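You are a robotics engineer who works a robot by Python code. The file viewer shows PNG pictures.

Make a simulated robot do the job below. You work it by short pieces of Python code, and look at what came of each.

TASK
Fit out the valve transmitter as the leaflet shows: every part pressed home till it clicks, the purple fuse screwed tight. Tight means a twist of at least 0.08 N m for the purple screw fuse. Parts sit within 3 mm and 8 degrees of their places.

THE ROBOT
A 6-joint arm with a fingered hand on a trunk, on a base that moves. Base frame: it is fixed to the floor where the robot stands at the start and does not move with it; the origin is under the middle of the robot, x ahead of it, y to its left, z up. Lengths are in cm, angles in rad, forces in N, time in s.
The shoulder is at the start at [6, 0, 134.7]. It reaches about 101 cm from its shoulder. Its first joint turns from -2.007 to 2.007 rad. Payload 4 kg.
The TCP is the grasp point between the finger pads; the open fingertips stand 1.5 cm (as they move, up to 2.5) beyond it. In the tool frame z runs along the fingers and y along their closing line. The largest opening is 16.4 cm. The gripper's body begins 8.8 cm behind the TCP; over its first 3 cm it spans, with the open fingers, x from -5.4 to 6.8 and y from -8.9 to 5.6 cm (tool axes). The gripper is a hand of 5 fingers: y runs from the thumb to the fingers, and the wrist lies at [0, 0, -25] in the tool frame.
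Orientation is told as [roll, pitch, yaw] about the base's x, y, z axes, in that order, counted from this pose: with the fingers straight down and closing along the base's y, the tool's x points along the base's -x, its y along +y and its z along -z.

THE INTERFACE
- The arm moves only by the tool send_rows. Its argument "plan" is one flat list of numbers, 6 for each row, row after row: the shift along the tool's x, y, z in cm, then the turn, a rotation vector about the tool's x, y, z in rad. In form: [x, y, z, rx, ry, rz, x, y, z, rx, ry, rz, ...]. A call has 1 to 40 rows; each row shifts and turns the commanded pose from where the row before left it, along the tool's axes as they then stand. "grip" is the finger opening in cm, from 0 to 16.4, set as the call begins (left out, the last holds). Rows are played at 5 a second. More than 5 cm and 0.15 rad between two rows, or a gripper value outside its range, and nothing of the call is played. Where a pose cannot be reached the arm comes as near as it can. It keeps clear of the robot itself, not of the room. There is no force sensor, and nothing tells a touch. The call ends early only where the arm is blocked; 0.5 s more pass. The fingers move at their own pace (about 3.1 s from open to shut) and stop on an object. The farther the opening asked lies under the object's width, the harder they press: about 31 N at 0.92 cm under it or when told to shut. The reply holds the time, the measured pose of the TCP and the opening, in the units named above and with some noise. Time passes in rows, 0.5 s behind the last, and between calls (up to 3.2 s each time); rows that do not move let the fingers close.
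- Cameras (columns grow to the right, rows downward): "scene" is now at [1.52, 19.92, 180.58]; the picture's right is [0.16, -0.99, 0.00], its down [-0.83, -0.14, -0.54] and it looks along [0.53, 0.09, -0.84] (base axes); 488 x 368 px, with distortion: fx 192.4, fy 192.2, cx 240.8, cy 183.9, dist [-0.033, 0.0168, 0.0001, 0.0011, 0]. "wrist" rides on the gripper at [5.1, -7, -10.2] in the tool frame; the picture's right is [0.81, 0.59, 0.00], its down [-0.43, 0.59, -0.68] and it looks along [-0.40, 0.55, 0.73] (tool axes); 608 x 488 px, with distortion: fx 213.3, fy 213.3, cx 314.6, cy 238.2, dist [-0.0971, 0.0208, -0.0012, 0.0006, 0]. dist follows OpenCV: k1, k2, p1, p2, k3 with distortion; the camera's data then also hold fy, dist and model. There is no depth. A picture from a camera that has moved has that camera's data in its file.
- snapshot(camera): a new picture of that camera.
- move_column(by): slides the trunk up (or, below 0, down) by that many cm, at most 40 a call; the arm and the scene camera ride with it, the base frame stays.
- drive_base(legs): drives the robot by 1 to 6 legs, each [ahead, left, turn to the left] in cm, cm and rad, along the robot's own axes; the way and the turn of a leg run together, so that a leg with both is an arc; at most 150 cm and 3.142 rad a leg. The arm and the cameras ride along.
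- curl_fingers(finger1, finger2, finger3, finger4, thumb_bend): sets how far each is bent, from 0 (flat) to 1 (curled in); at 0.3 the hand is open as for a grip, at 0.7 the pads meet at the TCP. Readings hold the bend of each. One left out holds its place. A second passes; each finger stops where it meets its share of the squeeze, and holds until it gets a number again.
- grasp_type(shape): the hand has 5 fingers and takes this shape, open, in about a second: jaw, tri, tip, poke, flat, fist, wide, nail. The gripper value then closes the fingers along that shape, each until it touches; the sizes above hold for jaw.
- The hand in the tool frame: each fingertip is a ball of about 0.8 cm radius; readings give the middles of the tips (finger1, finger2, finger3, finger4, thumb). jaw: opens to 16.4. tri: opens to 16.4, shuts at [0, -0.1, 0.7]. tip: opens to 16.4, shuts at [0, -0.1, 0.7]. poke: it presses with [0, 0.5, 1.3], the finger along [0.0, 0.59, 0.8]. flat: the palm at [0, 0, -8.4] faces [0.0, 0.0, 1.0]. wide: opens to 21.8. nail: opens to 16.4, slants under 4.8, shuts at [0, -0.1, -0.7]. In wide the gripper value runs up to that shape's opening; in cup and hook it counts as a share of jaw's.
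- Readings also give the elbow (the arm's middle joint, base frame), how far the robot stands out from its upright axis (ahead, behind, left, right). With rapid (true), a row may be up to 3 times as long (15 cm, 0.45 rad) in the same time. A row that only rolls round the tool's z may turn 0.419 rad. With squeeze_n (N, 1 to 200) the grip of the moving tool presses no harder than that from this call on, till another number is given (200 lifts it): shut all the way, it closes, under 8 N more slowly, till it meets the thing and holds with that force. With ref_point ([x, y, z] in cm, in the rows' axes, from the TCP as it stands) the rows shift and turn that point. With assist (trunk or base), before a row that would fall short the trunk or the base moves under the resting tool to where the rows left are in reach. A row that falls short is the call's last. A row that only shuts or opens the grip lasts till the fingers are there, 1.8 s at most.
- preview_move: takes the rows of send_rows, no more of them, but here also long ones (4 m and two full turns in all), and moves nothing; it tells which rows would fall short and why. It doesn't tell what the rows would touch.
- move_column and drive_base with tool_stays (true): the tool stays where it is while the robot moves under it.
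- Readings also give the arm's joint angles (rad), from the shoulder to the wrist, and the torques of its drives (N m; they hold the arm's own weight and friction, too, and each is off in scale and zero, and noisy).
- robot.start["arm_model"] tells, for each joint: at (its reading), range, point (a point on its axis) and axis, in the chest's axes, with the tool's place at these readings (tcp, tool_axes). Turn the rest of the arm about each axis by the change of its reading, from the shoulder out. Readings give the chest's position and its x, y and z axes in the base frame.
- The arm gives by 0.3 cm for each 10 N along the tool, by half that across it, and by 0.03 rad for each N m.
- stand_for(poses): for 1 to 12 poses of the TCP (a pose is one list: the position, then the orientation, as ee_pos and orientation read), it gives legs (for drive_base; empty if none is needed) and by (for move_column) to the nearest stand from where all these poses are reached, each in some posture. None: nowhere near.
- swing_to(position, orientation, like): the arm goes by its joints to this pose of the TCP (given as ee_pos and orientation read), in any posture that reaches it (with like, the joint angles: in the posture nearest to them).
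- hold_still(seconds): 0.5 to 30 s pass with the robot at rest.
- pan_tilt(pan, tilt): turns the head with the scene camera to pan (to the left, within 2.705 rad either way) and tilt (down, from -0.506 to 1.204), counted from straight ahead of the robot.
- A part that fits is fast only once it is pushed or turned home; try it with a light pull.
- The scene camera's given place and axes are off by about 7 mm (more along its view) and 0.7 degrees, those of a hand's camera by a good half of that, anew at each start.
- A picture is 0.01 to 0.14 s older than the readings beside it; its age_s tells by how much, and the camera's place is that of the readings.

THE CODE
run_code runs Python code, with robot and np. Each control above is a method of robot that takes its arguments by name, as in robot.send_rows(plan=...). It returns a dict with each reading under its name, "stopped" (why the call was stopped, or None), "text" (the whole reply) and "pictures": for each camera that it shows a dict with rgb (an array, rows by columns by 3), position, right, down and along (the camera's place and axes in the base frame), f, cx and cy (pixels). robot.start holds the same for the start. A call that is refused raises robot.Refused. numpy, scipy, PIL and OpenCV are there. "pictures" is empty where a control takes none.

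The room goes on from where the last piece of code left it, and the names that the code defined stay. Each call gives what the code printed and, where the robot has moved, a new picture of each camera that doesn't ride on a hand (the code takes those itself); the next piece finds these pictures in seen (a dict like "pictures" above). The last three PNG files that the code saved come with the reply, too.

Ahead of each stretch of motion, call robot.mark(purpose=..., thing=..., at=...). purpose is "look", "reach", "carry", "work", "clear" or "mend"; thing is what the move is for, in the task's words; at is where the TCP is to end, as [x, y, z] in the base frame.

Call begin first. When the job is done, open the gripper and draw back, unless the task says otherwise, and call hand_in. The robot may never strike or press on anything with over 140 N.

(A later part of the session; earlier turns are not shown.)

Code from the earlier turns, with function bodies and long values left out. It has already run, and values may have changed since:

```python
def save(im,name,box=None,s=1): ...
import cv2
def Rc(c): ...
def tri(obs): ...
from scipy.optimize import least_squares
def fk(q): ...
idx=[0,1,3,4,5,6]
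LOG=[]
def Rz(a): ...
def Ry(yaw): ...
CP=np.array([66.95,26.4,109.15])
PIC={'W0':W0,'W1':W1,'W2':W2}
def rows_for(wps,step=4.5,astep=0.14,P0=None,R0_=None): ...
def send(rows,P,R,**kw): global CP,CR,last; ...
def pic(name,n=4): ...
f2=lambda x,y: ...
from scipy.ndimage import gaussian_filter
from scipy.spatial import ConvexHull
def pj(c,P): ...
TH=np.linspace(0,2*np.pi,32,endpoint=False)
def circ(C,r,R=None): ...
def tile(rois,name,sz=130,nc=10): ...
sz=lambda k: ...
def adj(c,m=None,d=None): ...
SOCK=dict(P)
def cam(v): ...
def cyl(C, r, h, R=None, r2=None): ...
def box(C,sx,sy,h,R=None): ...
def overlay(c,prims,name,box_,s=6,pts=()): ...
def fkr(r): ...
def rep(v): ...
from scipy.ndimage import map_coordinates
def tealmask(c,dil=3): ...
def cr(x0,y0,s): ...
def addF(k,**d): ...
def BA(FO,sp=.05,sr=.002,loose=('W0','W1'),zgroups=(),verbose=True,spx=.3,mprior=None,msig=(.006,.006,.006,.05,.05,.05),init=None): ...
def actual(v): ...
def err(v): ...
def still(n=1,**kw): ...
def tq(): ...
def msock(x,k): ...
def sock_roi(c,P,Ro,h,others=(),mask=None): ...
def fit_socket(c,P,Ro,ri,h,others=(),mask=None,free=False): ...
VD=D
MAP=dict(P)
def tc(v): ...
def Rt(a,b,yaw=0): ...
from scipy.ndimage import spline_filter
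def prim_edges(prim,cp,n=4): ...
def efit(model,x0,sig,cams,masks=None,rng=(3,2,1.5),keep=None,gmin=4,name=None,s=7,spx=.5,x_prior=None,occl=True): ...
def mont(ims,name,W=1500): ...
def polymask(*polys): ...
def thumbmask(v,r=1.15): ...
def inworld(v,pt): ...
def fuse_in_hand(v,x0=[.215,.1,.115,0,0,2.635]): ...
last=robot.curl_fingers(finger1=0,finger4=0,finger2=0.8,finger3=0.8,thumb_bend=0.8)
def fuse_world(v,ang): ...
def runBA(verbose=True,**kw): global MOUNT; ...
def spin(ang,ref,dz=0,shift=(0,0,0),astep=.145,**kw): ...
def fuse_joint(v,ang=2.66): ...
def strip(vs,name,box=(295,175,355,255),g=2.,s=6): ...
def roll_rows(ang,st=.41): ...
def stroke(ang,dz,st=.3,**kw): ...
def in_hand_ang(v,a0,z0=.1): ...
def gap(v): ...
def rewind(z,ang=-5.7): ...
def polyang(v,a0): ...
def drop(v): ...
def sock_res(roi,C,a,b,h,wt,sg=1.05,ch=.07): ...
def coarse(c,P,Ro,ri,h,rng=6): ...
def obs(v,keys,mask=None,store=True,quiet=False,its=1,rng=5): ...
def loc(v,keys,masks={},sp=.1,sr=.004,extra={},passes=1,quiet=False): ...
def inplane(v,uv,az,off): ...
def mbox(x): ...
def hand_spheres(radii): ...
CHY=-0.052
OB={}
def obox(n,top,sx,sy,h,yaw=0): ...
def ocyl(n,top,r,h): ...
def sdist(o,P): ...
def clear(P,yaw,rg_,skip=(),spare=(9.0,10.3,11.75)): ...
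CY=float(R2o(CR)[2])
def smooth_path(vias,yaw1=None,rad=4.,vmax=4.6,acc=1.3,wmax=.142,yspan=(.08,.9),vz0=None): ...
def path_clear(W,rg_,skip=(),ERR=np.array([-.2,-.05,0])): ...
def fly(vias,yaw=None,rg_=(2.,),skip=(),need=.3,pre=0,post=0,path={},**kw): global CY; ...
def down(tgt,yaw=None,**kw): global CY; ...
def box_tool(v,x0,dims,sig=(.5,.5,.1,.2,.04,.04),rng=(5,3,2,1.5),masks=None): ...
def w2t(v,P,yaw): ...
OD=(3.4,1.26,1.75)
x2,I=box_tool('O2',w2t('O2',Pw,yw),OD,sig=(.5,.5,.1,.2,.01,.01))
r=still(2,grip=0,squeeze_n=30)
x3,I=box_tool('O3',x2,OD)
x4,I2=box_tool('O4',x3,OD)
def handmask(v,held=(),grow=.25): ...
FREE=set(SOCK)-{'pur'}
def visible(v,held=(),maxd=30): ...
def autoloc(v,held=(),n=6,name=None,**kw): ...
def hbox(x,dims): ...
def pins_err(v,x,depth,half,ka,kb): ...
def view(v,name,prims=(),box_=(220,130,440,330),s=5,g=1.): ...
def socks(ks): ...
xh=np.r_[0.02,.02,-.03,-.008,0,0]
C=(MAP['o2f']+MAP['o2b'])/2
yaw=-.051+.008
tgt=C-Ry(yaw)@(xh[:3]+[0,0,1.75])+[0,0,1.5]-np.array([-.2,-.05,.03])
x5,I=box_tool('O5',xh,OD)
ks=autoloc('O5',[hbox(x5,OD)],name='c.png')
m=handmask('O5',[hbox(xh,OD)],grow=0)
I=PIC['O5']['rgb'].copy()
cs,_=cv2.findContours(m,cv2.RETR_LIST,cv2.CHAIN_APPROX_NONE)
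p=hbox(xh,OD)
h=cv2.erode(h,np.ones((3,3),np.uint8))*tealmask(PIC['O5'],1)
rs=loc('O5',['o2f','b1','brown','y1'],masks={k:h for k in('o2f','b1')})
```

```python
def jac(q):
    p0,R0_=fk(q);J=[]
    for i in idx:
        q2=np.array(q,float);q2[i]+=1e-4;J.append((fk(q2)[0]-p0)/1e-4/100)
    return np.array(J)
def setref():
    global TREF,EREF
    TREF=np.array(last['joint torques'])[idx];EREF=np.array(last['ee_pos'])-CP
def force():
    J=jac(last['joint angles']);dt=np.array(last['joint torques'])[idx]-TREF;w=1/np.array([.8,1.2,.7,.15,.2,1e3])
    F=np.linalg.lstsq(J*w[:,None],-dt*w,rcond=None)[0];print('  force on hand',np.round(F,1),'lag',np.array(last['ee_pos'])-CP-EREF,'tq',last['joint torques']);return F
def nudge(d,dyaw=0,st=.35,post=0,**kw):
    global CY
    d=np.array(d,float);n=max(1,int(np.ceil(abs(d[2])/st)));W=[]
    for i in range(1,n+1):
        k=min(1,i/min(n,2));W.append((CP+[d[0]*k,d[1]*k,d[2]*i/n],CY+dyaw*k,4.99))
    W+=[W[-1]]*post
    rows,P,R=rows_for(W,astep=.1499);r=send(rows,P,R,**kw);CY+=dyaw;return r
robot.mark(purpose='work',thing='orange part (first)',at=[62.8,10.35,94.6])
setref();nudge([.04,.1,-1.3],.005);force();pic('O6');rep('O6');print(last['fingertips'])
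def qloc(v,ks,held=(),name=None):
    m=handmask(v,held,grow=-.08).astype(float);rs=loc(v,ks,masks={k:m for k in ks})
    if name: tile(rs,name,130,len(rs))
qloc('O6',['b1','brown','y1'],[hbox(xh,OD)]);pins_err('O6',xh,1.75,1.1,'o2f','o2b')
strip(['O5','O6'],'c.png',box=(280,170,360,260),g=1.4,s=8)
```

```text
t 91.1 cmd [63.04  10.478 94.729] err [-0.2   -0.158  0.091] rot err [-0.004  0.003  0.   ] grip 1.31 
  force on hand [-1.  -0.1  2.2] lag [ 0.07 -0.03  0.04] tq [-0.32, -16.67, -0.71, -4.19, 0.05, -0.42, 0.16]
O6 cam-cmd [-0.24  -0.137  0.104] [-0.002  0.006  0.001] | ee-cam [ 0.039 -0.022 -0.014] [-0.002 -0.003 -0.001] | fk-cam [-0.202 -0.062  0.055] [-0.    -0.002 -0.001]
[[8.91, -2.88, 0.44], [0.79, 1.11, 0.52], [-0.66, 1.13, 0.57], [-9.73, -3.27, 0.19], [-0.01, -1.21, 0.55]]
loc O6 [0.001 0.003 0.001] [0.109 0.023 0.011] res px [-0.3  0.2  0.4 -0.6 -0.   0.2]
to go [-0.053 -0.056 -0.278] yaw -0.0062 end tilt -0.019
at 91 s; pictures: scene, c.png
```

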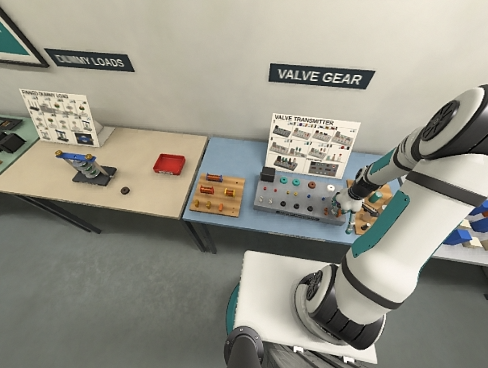

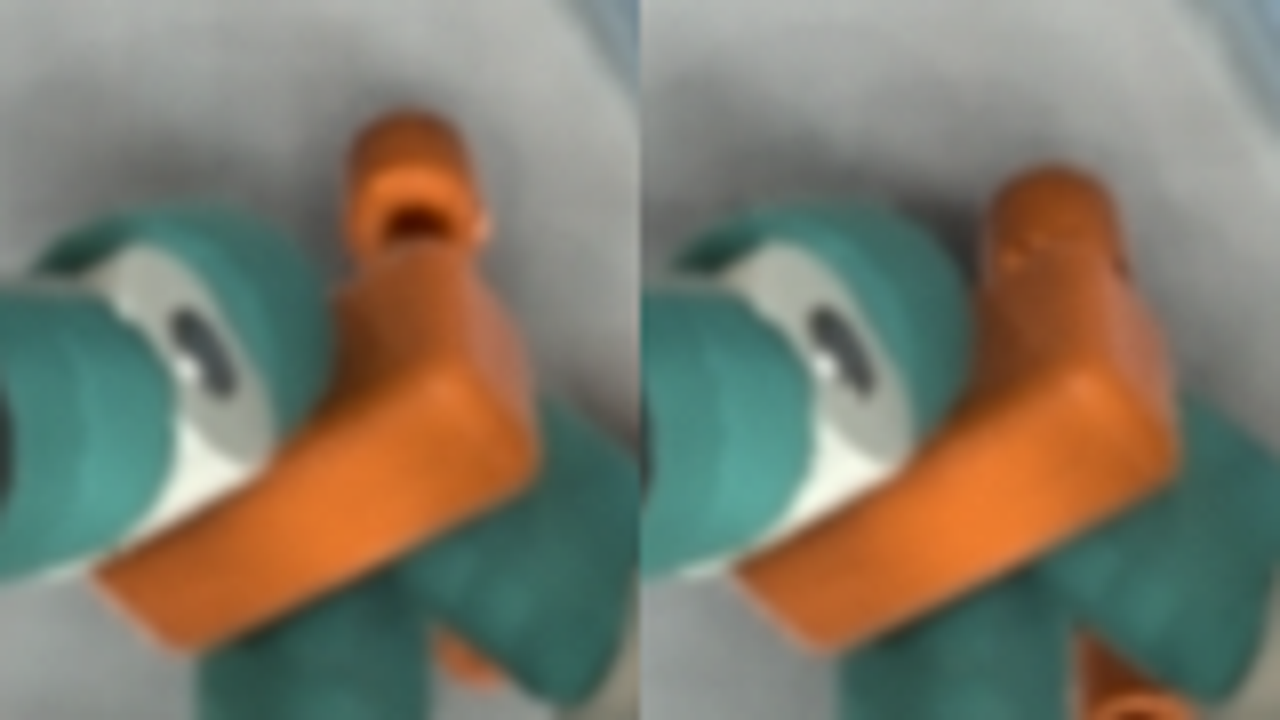

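```python
for v,dz in(('O7',-.5),('O8',-.4)):
    nudge([0,0,dz],st=.25);force();pic(v);print(last['fingertips'])
    qloc(v,['b1','brown','y1'],[hbox(xh,OD)]);pins_err(v,xh,1.75,1.1,'o2f','o2b')
strip(['O6','O7','O8'],'c.png',box=(285,175,355,260),g=1.4,s=7)
```

```text
t 91.6 cmd [63.04  10.478 94.229] err [-0.34  -0.048  0.411] rot err [-0.006  0.001  0.   ] grip 1.3 
  force on hand [-1.7  0.6 10.8] lag [-0.07  0.08  0.36] tq [-0.42, -12.83, -0.53, -3.35, -0.02, -0.61, 0.23]
[[8.91, -2.88, 0.44], [0.79, 1.11, 0.52], [-0.66, 1.13, 0.57], [-9.73, -3.27, 0.19], [-0.01, -1.21, 0.55]]
loc O7 [0.002 0.003 0.001] [ 0.074 -0.033  0.029] res px [-0.3  0.1  0.2 -0.6  0.1  0.2]
to go [-0.059 -0.109 -0.07 ] yaw -0.0067 end tilt -0.011
t 92.3 cmd [63.04  10.478 93.829] err [-0.25  -0.108  0.941] rot err [-0.006 -0.001 -0.001] grip 1.31 
  force on hand [-2.8 -0.7 18.7] lag [0.02 0.02 0.89] tq [-0.54, -9.23, -0.51, -2.27, 0.23, -0.67, 0.24]
[[8.91, -2.88, 0.44], [0.79, 1.11, 0.52], [-0.66, 1.13, 0.57], [-9.73, -3.27, 0.19], [-0.01, -1.21, 0.55]]
loc O8 [0.001 0.004 0.001] [0.065 0.018 0.003] res px [-0.2  0.2  0.2 -0.7  0.   0.2]
to go [-0.063 -0.1   -0.027] yaw -0.0074 end tilt -0.008
at 92 s; pictures: scene, c.png
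```

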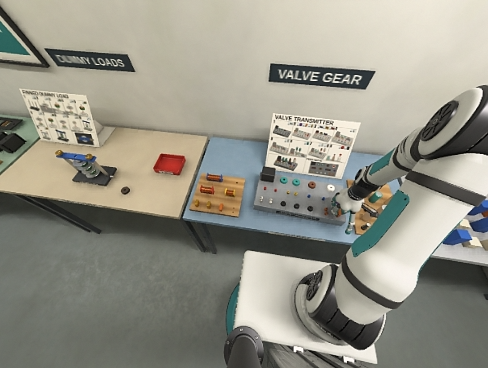

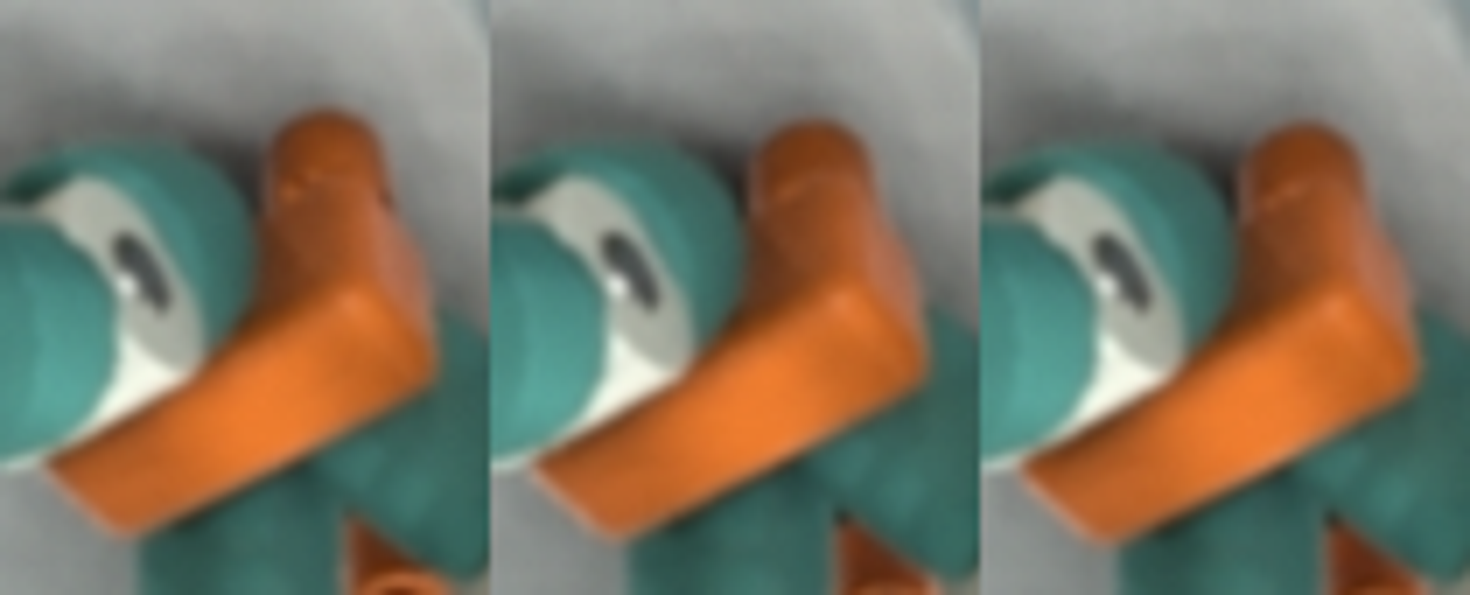

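```python
nudge([0,0,94.78-CP[2]],st=.35,post=1);force();pic('O9');print(last['fingertips'])
qloc('O9',['b1','brown','y1'],[hbox(xh,OD)]);pins_err('O9',xh,1.75,1.1,'o2f','o2b')
strip(['O6','O8','O9'],'c.png',box=(285,175,355,260),g=1.4,s=7)
```

```text
t 93.2 cmd [63.04  10.478 94.78 ] err [-0.35  -0.258 -0.08 ] rot err [-0.003  0.005 -0.001] grip 1.37 
  force on hand [-1.3 -3.3 -1.4] lag [-0.08  -0.13  -0.131] tq [-2.07, -17.34, -0.44, -4.69, 0.31, -0.13, 0.27]
[[8.91, -2.88, 0.44], [0.73, 1.21, 0.54], [-0.59, 1.19, 0.55], [-9.73, -3.27, 0.19], [-0.01, -1.21, 0.55]]
loc O9 [0.    0.003 0.001] [ 0.135  0.008 -0.003] res px [-0.3  0.2  0.4 -0.5 -0.   0.1]
to go [ 0.016 -0.016 -0.155] yaw -0.005 end tilt -0.016
at 93 s; pictures: scene, c.png
```

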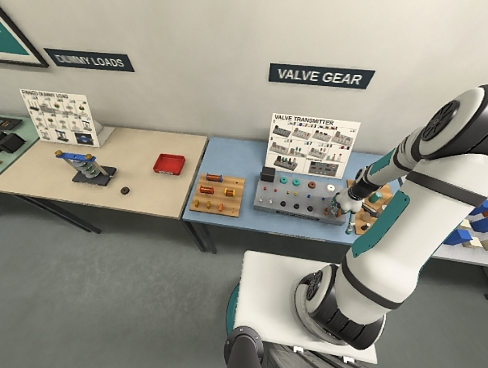

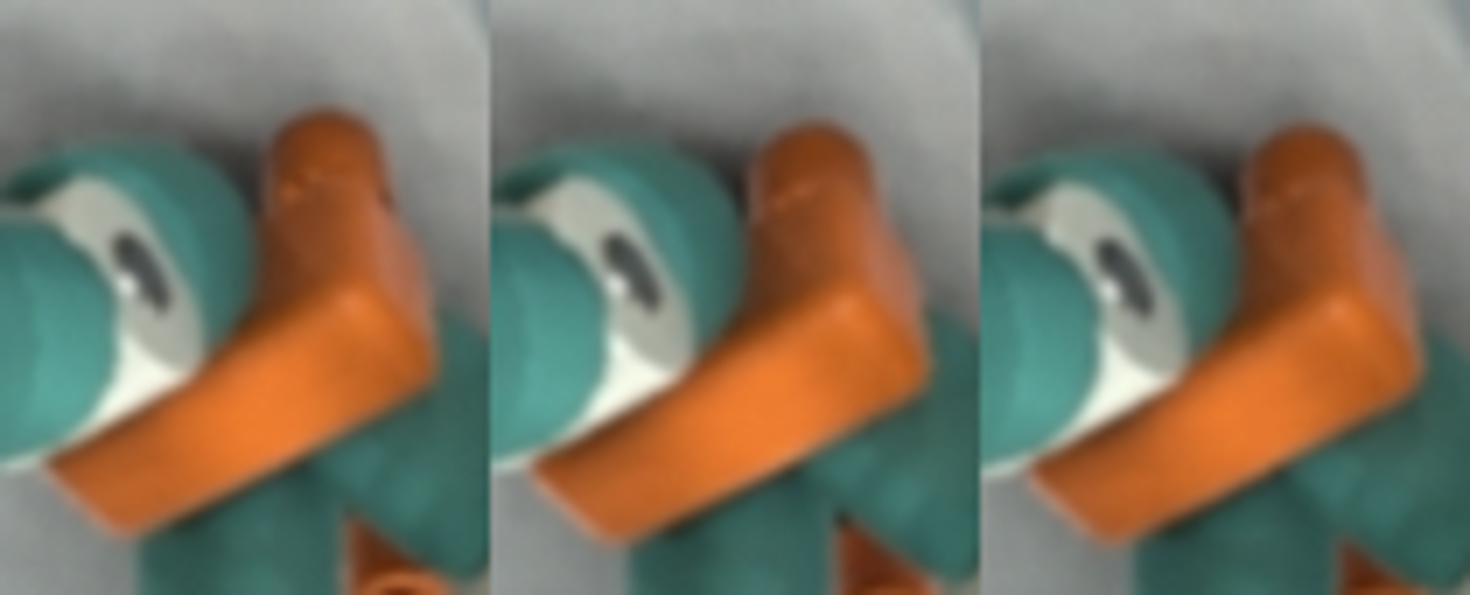

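```python
nudge([0,0,.2],post=1);force();pic('O10');print(last['fingertips'])
qloc('O10',['b1','brown','y1'],[hbox(xh,OD)]);pins_err('O10',xh,1.75,1.1,'o2f','o2b')
strip(['O6','O8','O10'],'c.png',box=(285,175,355,260),g=1.4,s=7)
```

```text
t 93.8 cmd [63.04  10.478 94.98 ] err [-0.35  -0.088  0.02 ] rot err [-0.003  0.003 -0.001] grip 1.36 
  force on hand [ 1.1 -2.9 -1.7] lag [-0.08   0.04  -0.031] tq [-1.41, -16.0, -0.73, -4.13, 0.19, 0.47, 0.3]
[[8.91, -2.88, 0.44], [0.73, 1.21, 0.54], [-0.59, 1.19, 0.55], [-9.73, -3.27, 0.19], [-0.08, -1.04, 0.61]]
loc O10 [0.001 0.003 0.   ] [ 0.113 -0.031  0.005] res px [-0.3  0.1  0.3 -0.5  0.   0.2]
to go [-0.032 -0.065 -0.392] yaw -0.0053 end tilt -0.012
at 94 s; pictures: scene, c.png
```

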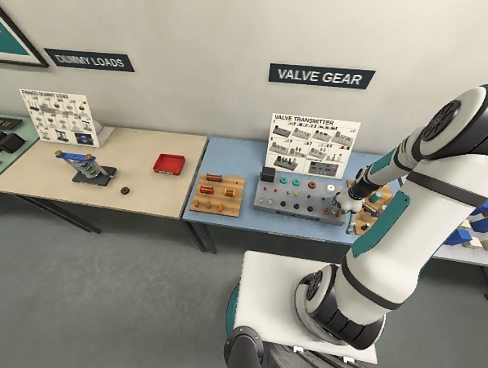

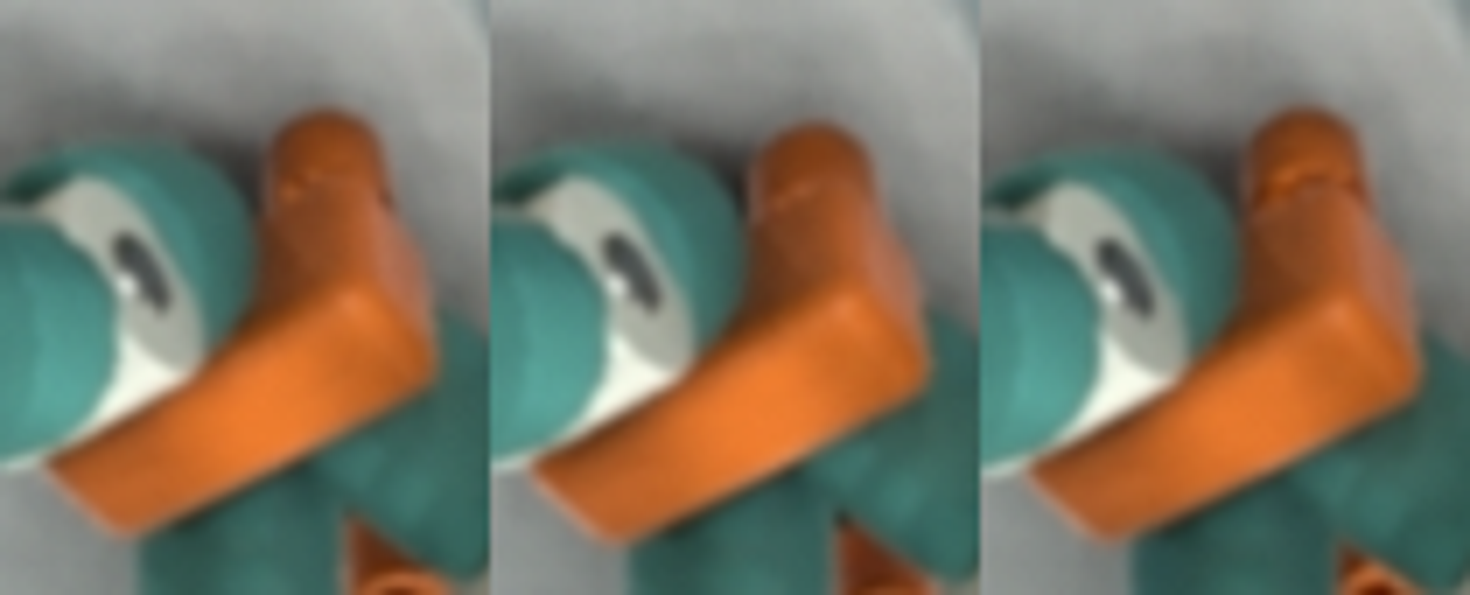

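```python
def pshift(va,vb,box_,init=(0,0)):
    x0,y0,x1,y1=box_;A=gaussian_filter(PIC[va]['rgb'].astype(float),(.6,.6,0));B=gaussian_filter(PIC[vb]['rgb'].astype(float),(.6,.6,0))
    Y,X=np.mgrid[y0:y1,x0:x1].astype(float);a=A[y0:y1,x0:x1].reshape(-1,3);Bs=[spline_filter(B[...,k],3) for k in range(3)]
    def f(d):
        b=np.stack([map_coordinates(s_,[Y+d[1],X+d[0]],order=3,prefilter=False).ravel() for s_ in Bs],1);out=[]
        for k in range(3):
            M=np.c_[b[:,k],np.ones(len(b))];out.append(M@np.linalg.lstsq(M,a[:,k],rcond=None)[0]-a[:,k])
        return np.concatenate(out)
    return least_squares(f,np.array(init,float)+.01,diff_step=None,x_scale=1,loss='soft_l1',f_scale=3).x
def relgap(va,vb):
    s_=pshift(va,vb,(320,186,343,198));p_=pshift(va,vb,(290,232,312,256));print(vb,'socket',s_,'part',p_,'rise cm',round((p_[1]-s_[1])/8.3,3))
for v in('O6','O7','O9','O10'): relgap('O8',v)
robot.mark(purpose='mend',thing='orange part (first)',at=[62.8,10.35,94.5])
nudge([0,0,.9],st=.5)
nudge([-.03,-.03,-1.7],st=.4);force();pic('O11');relgap('O8','O11')
for v,dz in(('O12',-.5),('O13',-.35)):
    nudge([0,0,dz],st=.25,post=1);F=force();pic(v);print(last['fingertips']);relgap('O8',v)
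strip(['O8','O12','O13'],'c.png',box=(285,175,355,260),g=1.4,s=7)
```

```text
O6 socket [ 0.262 -1.94 ] part [ 0.366 -0.334] rise cm 0.194
O7 socket [-0.195 -0.503] part [ 0.31  -0.456] rise cm 0.006
O9 socket [0.175 0.29 ] part [0.918 0.411] rise cm 0.015
O10 socket [ 0.159 -2.137] part [0.93  0.475] rise cm 0.315
t 94.6 cmd [63.04  10.478 95.88 ] err [-0.3   -0.158  0.09 ] rot err [-0.002  0.005 -0.001] grip 1.36 
t 95.7 cmd [63.01  10.448 94.18 ] err [-0.24  -0.138  0.52 ] rot err [-0.003  0.003 -0.001] grip 1.34 
  force on hand [-1.3 -1.5  9.9] lag [ 0.03  -0.01   0.469] tq [-1.71, -12.73, 0.03, -2.89, 0.08, -0.29, 0.35]
O11 socket [0.234 0.5  ] part [0.957 0.611] rise cm 0.013
t 96.4 cmd [63.01  10.448 93.68 ] err [-0.21  -0.128  0.84 ] rot err [-0.005 -0.003 -0.   ] grip 1.37 
  force on hand [-1.4 -1.9 20.5] lag [0.06  0.    0.789] tq [-1.49, -8.37, 0.01, -0.5, 0.19, -0.27, 0.29]
[[8.91, -2.88, 0.44], [0.73, 1.21, 0.54], [-0.59, 1.19, 0.55], [-9.73, -3.27, 0.19], [-0.08, -1.04, 0.61]]
O12 socket [0.815 1.191] part [0.745 1.032] rise cm -0.019
t 97.1 cmd [63.01  10.448 93.33 ] err [-0.22  -0.208  1.22 ] rot err [-0.008 -0.003 -0.   ] grip 1.4 
  force on hand [-2.6 -0.3 28.6] lag [ 0.05  -0.08   1.169] tq [-0.65, -5.39, -0.3, 0.01, 0.15, -0.7, 0.19]
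[[8.91, -2.88, 0.44], [0.73, 1.21, 0.54], [-0.49, 1.13, 0.47], [-9.73, -3.27, 0.19], [-0.05, -1.08, 0.42]]
O13 socket [1.139 1.93 ] part [0.629 1.556] rise cm -0.045
at 97 s; pictures: scene, c.png
```

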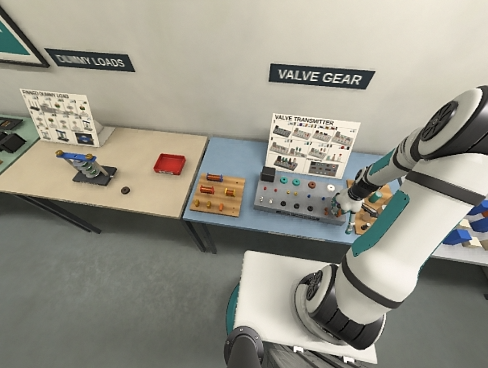

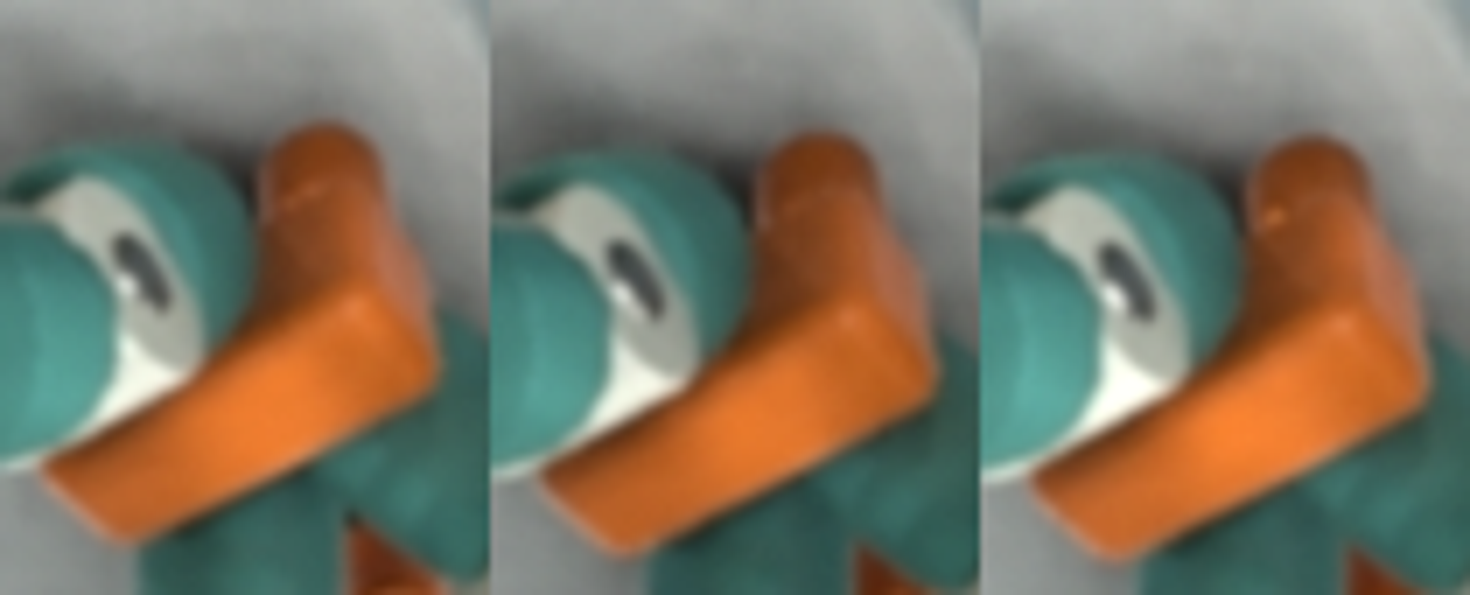

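```python
for cp,_,r in LOG[-12:]: print(round(cp[2],2),r['ee_pos'][2],r['joint torques'])
robot.mark(purpose='work',thing='orange part (first)',at=[62.8,10.35,94.7])
nudge([0,0,94.6-CP[2]],st=.45);force();pic('O14');relgap('O8','O14')
for i in range(4):
    nudge([0,0,.1]);force();v='O%d'%(15+i);pic(v)
    s_=pshift('O14',v,(320,186,343,198));p_=pshift('O14',v,(290,232,312,256));g=(p_[1]-s_[1])/8.3;print(v,s_,p_,round(g,3))
    if g>.08: break
```

```text
89.3 89.27 [-0.72, -19.36, -0.03, -4.32, 0.01, 0.02, 0.27]
99.3 99.39 [-1.05, -14.36, 0.22, -5.8, 0.01, 0.05, 0.28]
96.03 96.08 [-0.67, -16.29, 0.0, -4.85, -0.08, -0.1, 0.27]
94.73 94.82 [-0.32, -16.67, -0.71, -4.19, 0.05, -0.42, 0.16]
94.23 94.64 [-0.42, -12.83, -0.53, -3.35, -0.02, -0.61, 0.23]
93.83 94.77 [-0.54, -9.23, -0.51, -2.27, 0.23, -0.67, 0.24]
94.78 94.7 [-2.07, -17.34, -0.44, -4.69, 0.31, -0.13, 0.27]
94.98 95.0 [-1.41, -16.0, -0.73, -4.13, 0.19, 0.47, 0.3]
95.88 95.97 [0.13, -16.48, 0.11, -5.3, 0.18, 0.01, 0.2]
94.18 94.7 [-1.71, -12.73, 0.03, -2.89, 0.08, -0.29, 0.35]
93.68 94.52 [-1.49, -8.37, 0.01, -0.5, 0.19, -0.27, 0.29]
93.33 94.55 [-0.65, -5.39, -0.3, 0.01, 0.15, -0.7, 0.19]
t 98.0 cmd [63.01  10.448 94.6  ] err [-0.18  -0.188 -0.03 ] rot err [-0.004  0.004  0.   ] grip 1.35 
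  force on hand [-0.5  0.3 -0. ] lag [ 0.09  -0.06  -0.081] tq [-0.41, -16.44, -0.23, -5.22, -0.05, -0.24, 0.24]
O14 socket [0.744 0.884] part [1.24  0.861] rise cm -0.003
t 98.4 cmd [63.01  10.448 94.7  ] err [-0.17  -0.178 -0.11 ] rot err [-0.004  0.006  0.   ] grip 1.34 
  force on hand [-1.7 -1.6 -6.4] lag [ 0.1   -0.05  -0.161] tq [-1.32, -18.82, -0.2, -7.06, 0.18, -0.29, 0.3]
O15 [-0.097 -0.11 ] [-0.074 -0.03 ] 0.01
t 99.1 cmd [63.01  10.448 94.8  ] err [-0.21  -0.058  0.11 ] rot err [-0.004  0.004  0.   ] grip 1.34 
  force on hand [-1.2 -1.1 -2.8] lag [0.06  0.07  0.059] tq [-0.76, -17.86, -0.72, -5.72, 0.16, -0.29, 0.21]
O16 [ 1.008 -1.935] [-0.013 -0.227] 0.206
at 99 s; pictures: scene
```

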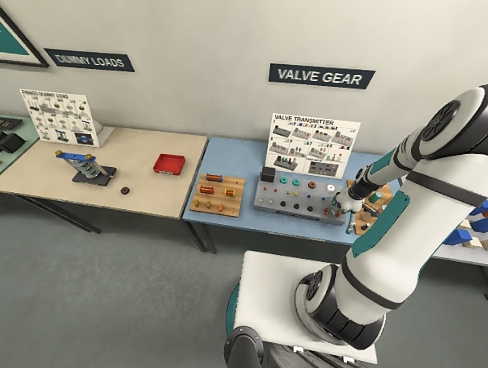

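```python
robot.mark(purpose='mend',thing='orange part (first)',at=[62.8,10.35,94.5])
nudge([0,0,1.0],st=.5);nudge([0,0,94.72-CP[2]],st=.4);setref()
for i in range(6):
    v='O%d'%(20+i);pic(v);s_=pshift('O14',v,(320,186,343,198));p_=pshift('O14',v,(290,232,312,256));g=(p_[1]-s_[1])/8.3;print(v,'gap',round(g,3))
    if i==5: break
    nudge([0,0,-.11]);force()
```

```text
t 99.9 cmd [63.01  10.448 95.8  ] err [-0.27  -0.118 -0.1  ] rot err [-0.004  0.004  0.   ] grip 1.34 
t 100.8 cmd [63.01  10.448 94.72 ] err [-0.25  -0.028  0.02 ] rot err [-0.004  0.004  0.   ] grip 1.34 
O20 gap 0.224
t 101.3 cmd [63.01  10.448 94.61 ] err [-0.25  -0.048  0.1  ] rot err [-0.004  0.004  0.   ] grip 1.34 
  force on hand [0.3 1.2 0.4] lag [ 0.   -0.02  0.08] tq [-0.48, -15.9, -0.46, -4.78, 0.17, -0.03, 0.21]
O21 gap 0.16
t 101.8 cmd [63.01  10.448 94.5  ] err [-0.27  -0.138  0.17 ] rot err [-0.005  0.004  0.   ] grip 1.34 
  force on hand [-0.4 -0.   1.5] lag [-0.02 -0.11  0.15] tq [-1.91, -15.99, -0.09, -4.27, 0.2, -0.12, 0.27]
O22 gap 0.05
t 102.2 cmd [63.01  10.448 94.39 ] err [-0.27  -0.128  0.26 ] rot err [-0.005  0.004  0.   ] grip 1.34 
  force on hand [-0.6 -0.7  4.8] lag [-0.02 -0.1   0.24] tq [-1.72, -14.56, -0.23, -3.57, 0.34, -0.1, 0.22]
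O23 gap 0.004
t 102.7 cmd [63.01  10.448 94.28 ] err [-0.27  -0.148  0.36 ] rot err [-0.005  0.002  0.   ] grip 1.34 
  force on hand [-0.6  1.8  5.9] lag [-0.02 -0.12  0.34] tq [-0.47, -13.88, -0.39, -4.34, 0.14, -0.28, 0.23]
O24 gap -0.006
t 103.0 cmd [63.01  10.448 94.17 ] err [-0.27  -0.138  0.46 ] rot err [-0.005  0.002  0.   ] grip 1.34 
  force on hand [-0.9 -0.7  9.5] lag [-0.02 -0.11  0.44] tq [-2.41, -12.6, -0.31, -2.81, 0.26, -0.16, 0.23]
O25 gap -0.011
at 103 s; pictures: scene
```

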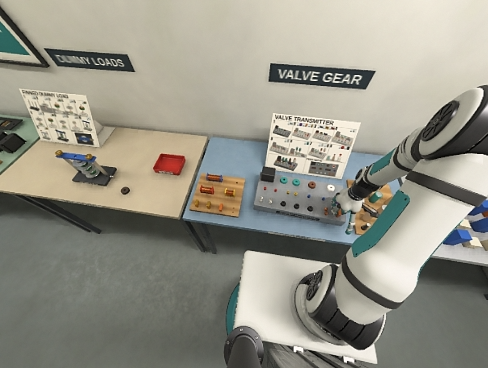

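```python
robot.mark(purpose='work',thing='orange part (first)',at=[62.8,10.35,94.5])
nudge([0,0,-.47],st=.25,post=1);F=force();pic('O26')
nudge([0,0,.0437*(F[2]+3.0)],st=.4,post=1);force();pic('O27')
for v in('O26','O27'):
    s_=pshift('O14',v,(320,186,343,198));p_=pshift('O14',v,(290,232,312,256));print(v,'gap',round((p_[1]-s_[1])/8.3,3),s_,p_)
```

```text
t 103.7 cmd [63.01  10.448 93.7  ] err [-0.15  -0.218  0.86 ] rot err [-0.004  0.    -0.   ] grip 1.39 
  force on hand [-0.8  0.4 18.7] lag [ 0.1  -0.19  0.84] tq [-1.31, -8.97, -0.46, -1.05, 0.26, -0.25, 0.3]
t 104.6 cmd [63.01  10.448 94.648] err [-0.21  -0.068  0.062] rot err [-0.005  0.006  0.   ] grip 1.33 
  force on hand [ 1.4  1.9 -5.4] lag [ 0.04  -0.04   0.042] tq [0.19, -18.48, 0.04, -5.26, 0.09, 0.13, 0.11]
O26 gap -0.034 [0.239 0.583] [-0.549  0.301]
O27 gap -0.002 [-0.17 -0.09] [-0.24  -0.108]
at 105 s; pictures: scene
```

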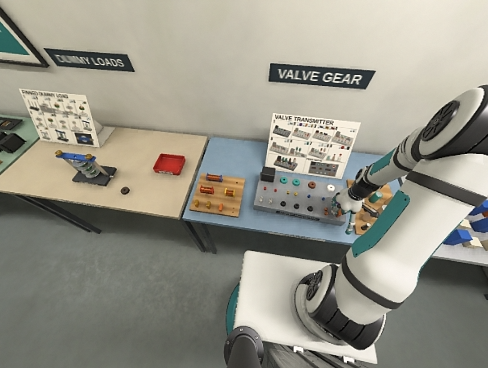

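```python
robot.mark(purpose='clear',thing='orange part (first)',at=[62.8,10.35,99])
nudge([0,0,-.12],grip=2.8,post=2);pic('O28');print(last['fingertips'])
HELD=None;FREE-={'o2f','o2b'};C=(MAP['o2f']+MAP['o2b'])/2;obox('p_o2',C+[0,0,1.75],3.4,1.26,1.75,CHY)
robot.mark(purpose='reach',thing='gold part (first)',at=[59.2,70.1,90])
fly([CP+[0,0,4.3],[60.5,40,99],[59.4,70,98],[59.4,70.1,94.5]],0.0,rg_=(2.2,),skip=['p_o2','s_o2f','s_o2b']);pic('G1');rep('G1')
save(PIC['G1']['rgb'],'a.png',(200,90,450,330),5)
qloc('O28',['b1','brown','y1'])
x,e,I=efit(mbox,[*(C+[0,0,1.75]),CHY,*OD],[.03,.03,.5,.2,.02,.02,.02],[cam('O28')],masks=[thumbmask('O28')]);print(x-np.r_[C,0,0,0,0],e);mont(I,'b.png')
```

```text
t 105.7 cmd [63.01  10.448 94.528] err [-0.24  -0.088  0.102] rot err [-0.004  0.004  0.   ] grip 2.61 
[[9.63, -3.07, 0.12], [1.07, 1.68, 0.58], [-1.05, 1.7, 0.59], [-10.17, -3.43, -0.15], [0.01, -2.0, 0.6]]
rows 19 clearance (0.84, 'fuse', 0)
t 110.6 cmd [59.4 70.1 94.5] err [-0.07 -0.15 -0.19] rot err [-0.005  0.004 -0.006] grip 3.01 
G1 cam-cmd [-0.022 -0.214 -0.213] [-0.005  0.007 -0.004] | ee-cam [-0.048  0.064  0.023] [ 0.    -0.003 -0.002] | fk-cam [-0.112 -0.001  0.033] [ 0.    -0.002 -0.001]
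loc O28 [0.002 0.003 0.002] [ 0.05  -0.047  0.023] res px [-0.3  0.1  0.1 -0.5  0.1  0.2]
[ 0.015 -0.01   2.011 -0.018  3.401  1.256  1.752] (0.17, 107)
at 111 s; pictures: scene, a.png, b.png
```

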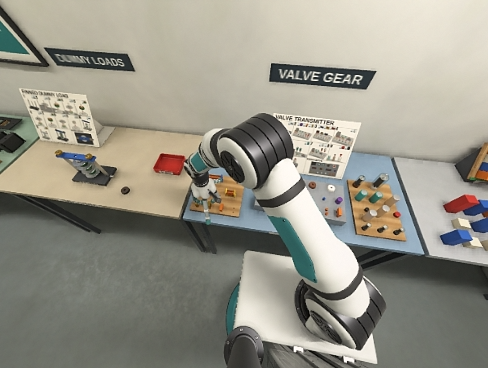

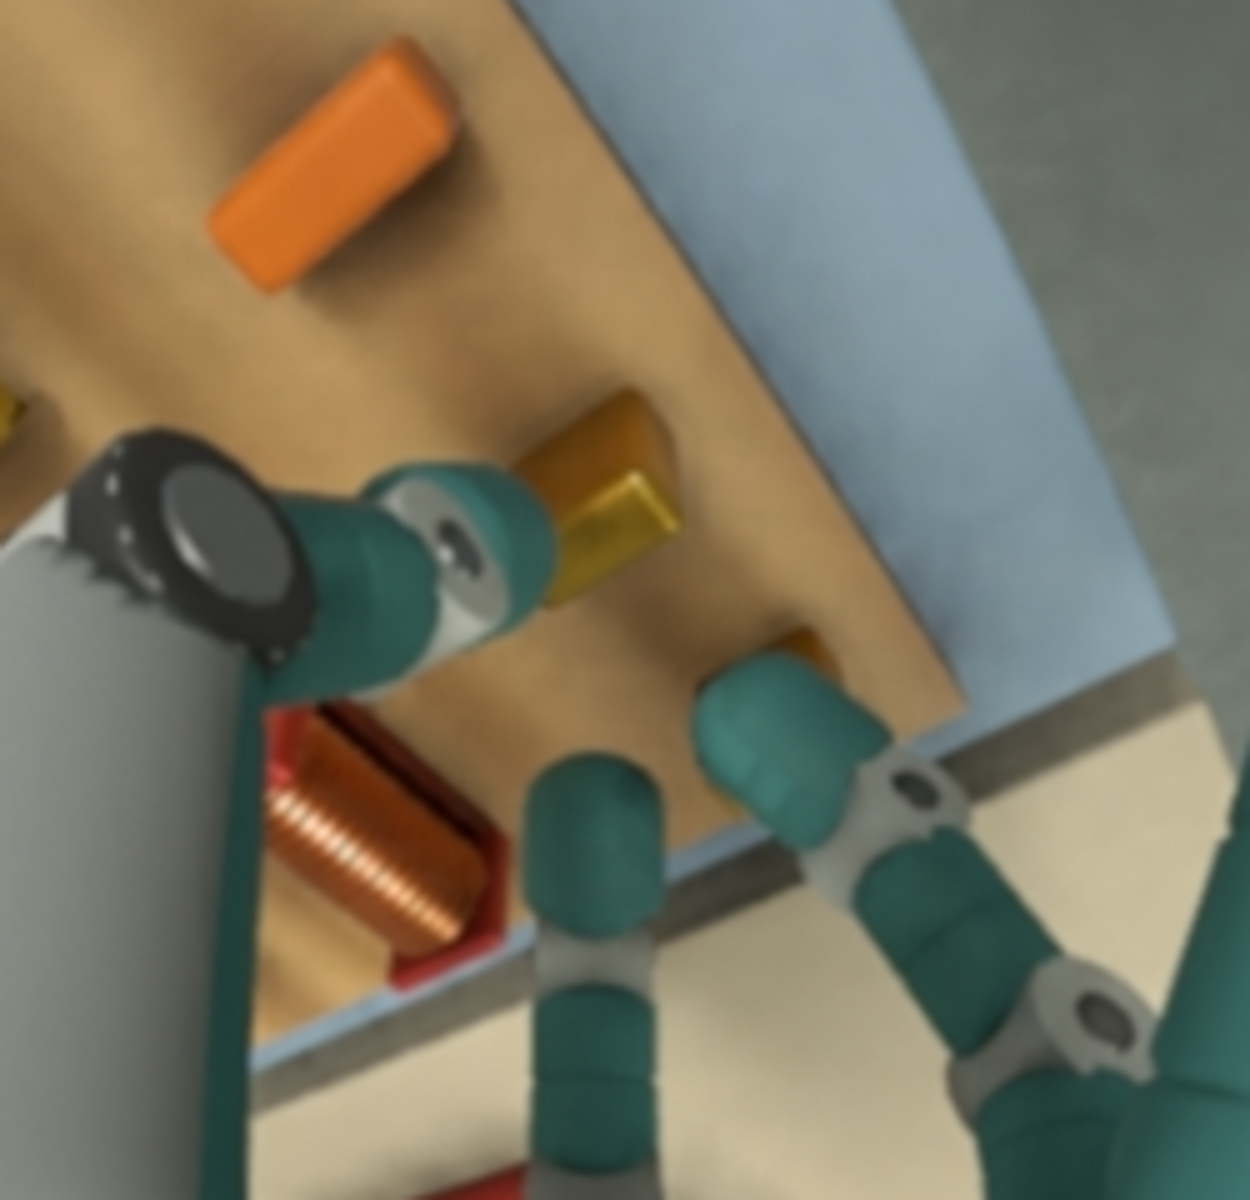

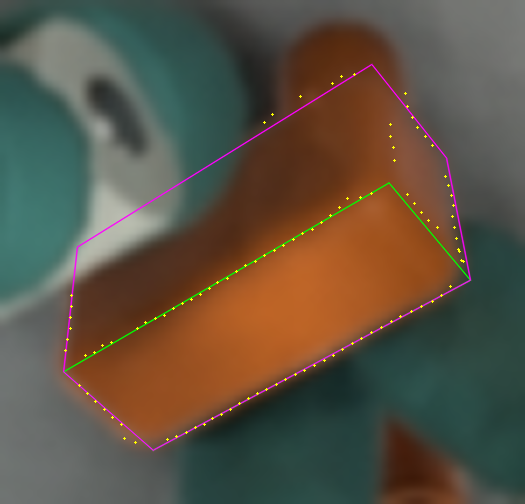

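```python
x,e,I=efit(mbox,[59.25,63.9,89.2,0,*OD],[1,1,1,.2,.2,.2,.2],[cam(v) for v in('L3','F1','G1')],rng=(4,3,2,1.5));print('or2',x,e);OR2=x;ims=I
print('fuse hole',tri([(cam('F5'),cr(240,120,4)(947-640,180)),(cam('F6'),f2(550,553))]))
x,e,I=efit(mbox,[59.2,70.1,90.1,0,2.4,.9,2.6],[1,1,1,.2,1,1,1],[cam(v) for v in('F1','G1','L3')],masks=[None,thumbmask('G1'),polymask([(433,170),(470,170),(470,210),(440,200)])],rng=(4,4,3,2,1.5),gmin=3);print('g1',x,e);G1x=x;ims+=I
C=(MAP['o2f']+MAP['o2b'])/2
mdl=lambda x:[cyl(MAP['o2f']+[x[0],x[1],0],.6,1.0),box(C+x[:3],*OD,Rz(x[3]))]
x,e,I=efit(mdl,[0,0,1.9,CHY],[.3,.3,.5,.2],[cam('O28')],masks=[thumbmask('O28')],keep=lambda pi,e:(pi==0 and e[2]=='b') or (pi==1 and e[0]=='t' and e[2]=='t'));print('seated',x,e);ims+=I
mont(ims,'a.png')
```

```text
or2 [59.163 63.681 89.582  0.007  3.397  1.328  1.625] (0.2, 242)
fuse hole (array([75.257, 59.223, 86.977]), [array([-0.2, -0. ]), array([0.1, 0. ])])
g1 [59.264 69.698 90.574  0.016  2.695  0.986  2.9  ] (0.3, 123)
seated [ 0.062 -0.016  2.015 -0.019] (0.18, 94)
at 111 s; pictures: a.png
```

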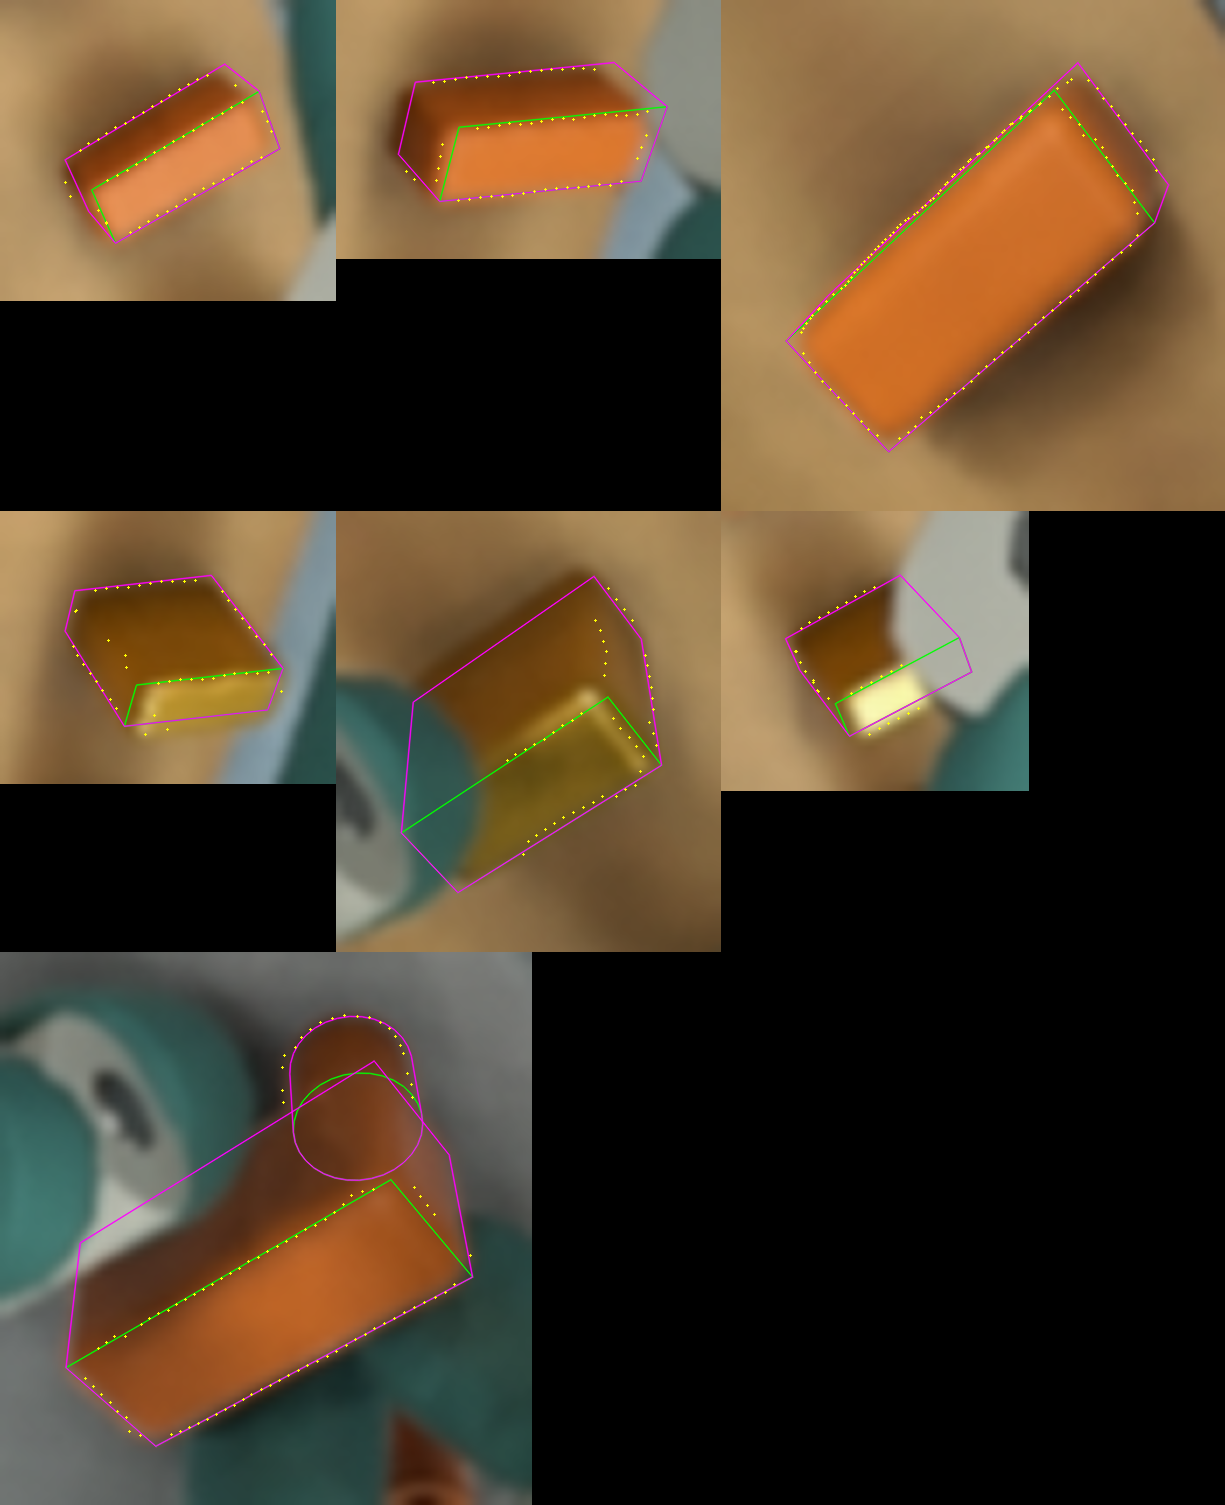

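```python
def efit(model,x0,sig,cams,masks=None,rng=(3,2,1.5),keep=None,gmin=4,s=7,spx=.5,occl=True,vs=0,vr=.003):
    nx=len(x0);nc=len(cams);x=np.array(x0,float);sig=np.array(sig,float)
    if vs: x=np.r_[x,np.zeros(6*nc)];sig=np.r_[sig,np.tile([vr]*3+[vs]*3,nc)]
    xp=x.copy();Z=np.zeros(6)
    CC=lambda x:[adj(c,Z,x[nx+6*i:nx+6*i+6]) for i,c in enumerate(cams)] if vs else cams
    ims=[[spline_filter(gaussian_filter(c['rgb'][...,k].astype(float),.5),3) for k in range(3)] for c in cams]
    for R_ in rng:
        pr=model(x[:nx]);data=[];off=np.cumsum([0]+[2*len(p[1]) for p in pr])
        for ci,c in enumerate(CC(x)):
            S=[];hulls=[ConvexHull(pj(c,np.r_[p[1],p[2]]),qhull_options='QJ').equations for p in pr]
            for pi,p in enumerate(pr):
                V3=np.r_[p[1],p[2]];N=len(p[1]);UV=pj(c,V3)
                for e in prim_edges(p,c['position']):
                    if keep and not keep(pi,e): continue
                    ia,ib=e[1]+N*(e[0]=='b'),e[3]+N*(e[2]=='b');ua,ub=UV[ia],UV[ib];L=np.linalg.norm(ub-ua)
                    if L<1e-3: continue
                    marg=2.0 if p[0]=='box' else (1.5 if e[0]!=e[2] else 0)
                    if L<2*marg+.3: continue
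                    n=max(1,int((L-2*marg)/1.5));nn=np.array([-(ub-ua)[1],(ub-ua)[0]])/L;fs=(marg+(np.arange(n)+.5)/n*(L-2*marg))/L
                    for f_,u in zip(fs,pj(c,V3[ia]+(V3[ib]-V3[ia])*fs[:,None])):
                        if occl and any((H[:,:2]@u+H[:,2]).max()<1.0 for H in hulls[pi+1:]): continue
                        if not(3<u[0]<604 and 3<u[1]<484): continue
                        if masks is not None and masks[ci] is not None and masks[ci][int(round(u[1])),int(round(u[0]))]<.5: continue
                        S.append([off[pi]+ia,off[pi]+ib,f_,*u,*nn])
            if not S: data.append(np.zeros((0,8)));continue
            S=np.array(S);ss=np.arange(-R_-.4,R_+.41,.2);XY=S[:,None,3:5]+S[:,None,5:7]*ss[None,:,None]
            V=np.stack([map_coordinates(im,[XY[...,1],XY[...,0]],order=3,prefilter=False,mode='nearest') for im in ims[ci]],-1)
            G=np.linalg.norm(np.gradient(V,axis=1),axis=-1)/.2;out=[]
            for q,g_ in zip(S,G):
                i=1+np.argmax(g_[1:-1])
                if i in(1,len(ss)-2) or g_[i]<gmin: continue
                d=ss[i]+.2*.5*(g_[i-1]-g_[i+1])/(g_[i-1]-2*g_[i]+g_[i+1]);out.append([*q[:3],*(q[3:5]+q[5:7]*d),*q[5:7],min(1,g_[i]/15)])
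            data.append(np.array(out).reshape(-1,8))
        def f(x,sep=False):
            V3=np.vstack([np.r_[p[1],p[2]] for p in model(x[:nx])]);r=[]
            for c,o in zip(CC(x),data):
                if not len(o): continue
                P=V3[o[:,0].astype(int)]*(1-o[:,2:3])+V3[o[:,1].astype(int)]*o[:,2:3]
                r.append(((pj(c,P)-o[:,3:5])*o[:,5:7]).sum(1)*o[:,7]/spx)
            return np.concatenate(r) if sep else np.r_[np.concatenate(r),(x-xp)/sig*2]
        for k in range(3):
            r=f(x,True);w=np.r_[1/np.sqrt(1+r**2),np.ones(len(x))]
            r0=f(x)*w;J=np.stack([(f(x+np.eye(len(x))[i]*1e-4)*w-r0)/1e-4 for i in range(len(x))],1);x=x-np.linalg.lstsq(J,r0,rcond=None)[0]
    r=f(x,True);ims_=[]
    for c,o in zip(CC(x),data):
        pr=model(x[:nx]);uv=pj(c,np.vstack([np.r_[p[1],p[2]] for p in pr]));x0_,y0_=np.clip((uv.min(0)-8).astype(int),0,[600,480]);x1_,y1_=np.maximum((uv.max(0)+9).astype(int),[x0_+4,y0_+4])
        I=overlay(c,pr,None,(x0_,y0_,x1_,y1_),s)
        for q in o: cv2.circle(I,tuple(int(a) for a in (q[3:5]-[x0_,y0_]+.5)*s),1,(255,255,0),-1)
        ims_.append(I)
    global EV;EV=x[nx:].reshape(-1,6)
    return x[:nx],(round(float(np.median(np.abs(r))*spx),2),len(r)),ims_
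mdl=lambda x:[box(x[:3],*x[4:7],Rz(x[3])),box(x[7:10],*x[10:13],Rz(x[3]))]
x,e,I=efit(mdl,[59.2,63.8,89.45,0,*OD,59.25,69.8,90.4,2.6,1.0,2.8],[1,1,1,.1,.05,.05,.05,1,1,1,1,1,1],[cam(v) for v in('F1','G1','L3')],masks=[None,thumbmask('G1'),polymask([(433,165),(470,165),(470,210),(440,200)])],rng=(4,4,3,2,1.5),gmin=3,vs=.08,s=5,occl=False);print(x,e,EV);mont(I,'a.png')
```

```text
[59.244 63.726 89.443  0.004  3.411  1.327  1.72  59.243 69.532 90.8    2.653  1.189  2.908] (0.22, 411) [[-0.002  0.     0.001 -0.018 -0.022 -0.011]
 [ 0.001 -0.001 -0.     0.02   0.031  0.015]
 [-0.001  0.     0.    -0.002 -0.007 -0.006]]
at 111 s; pictures: a.png
```

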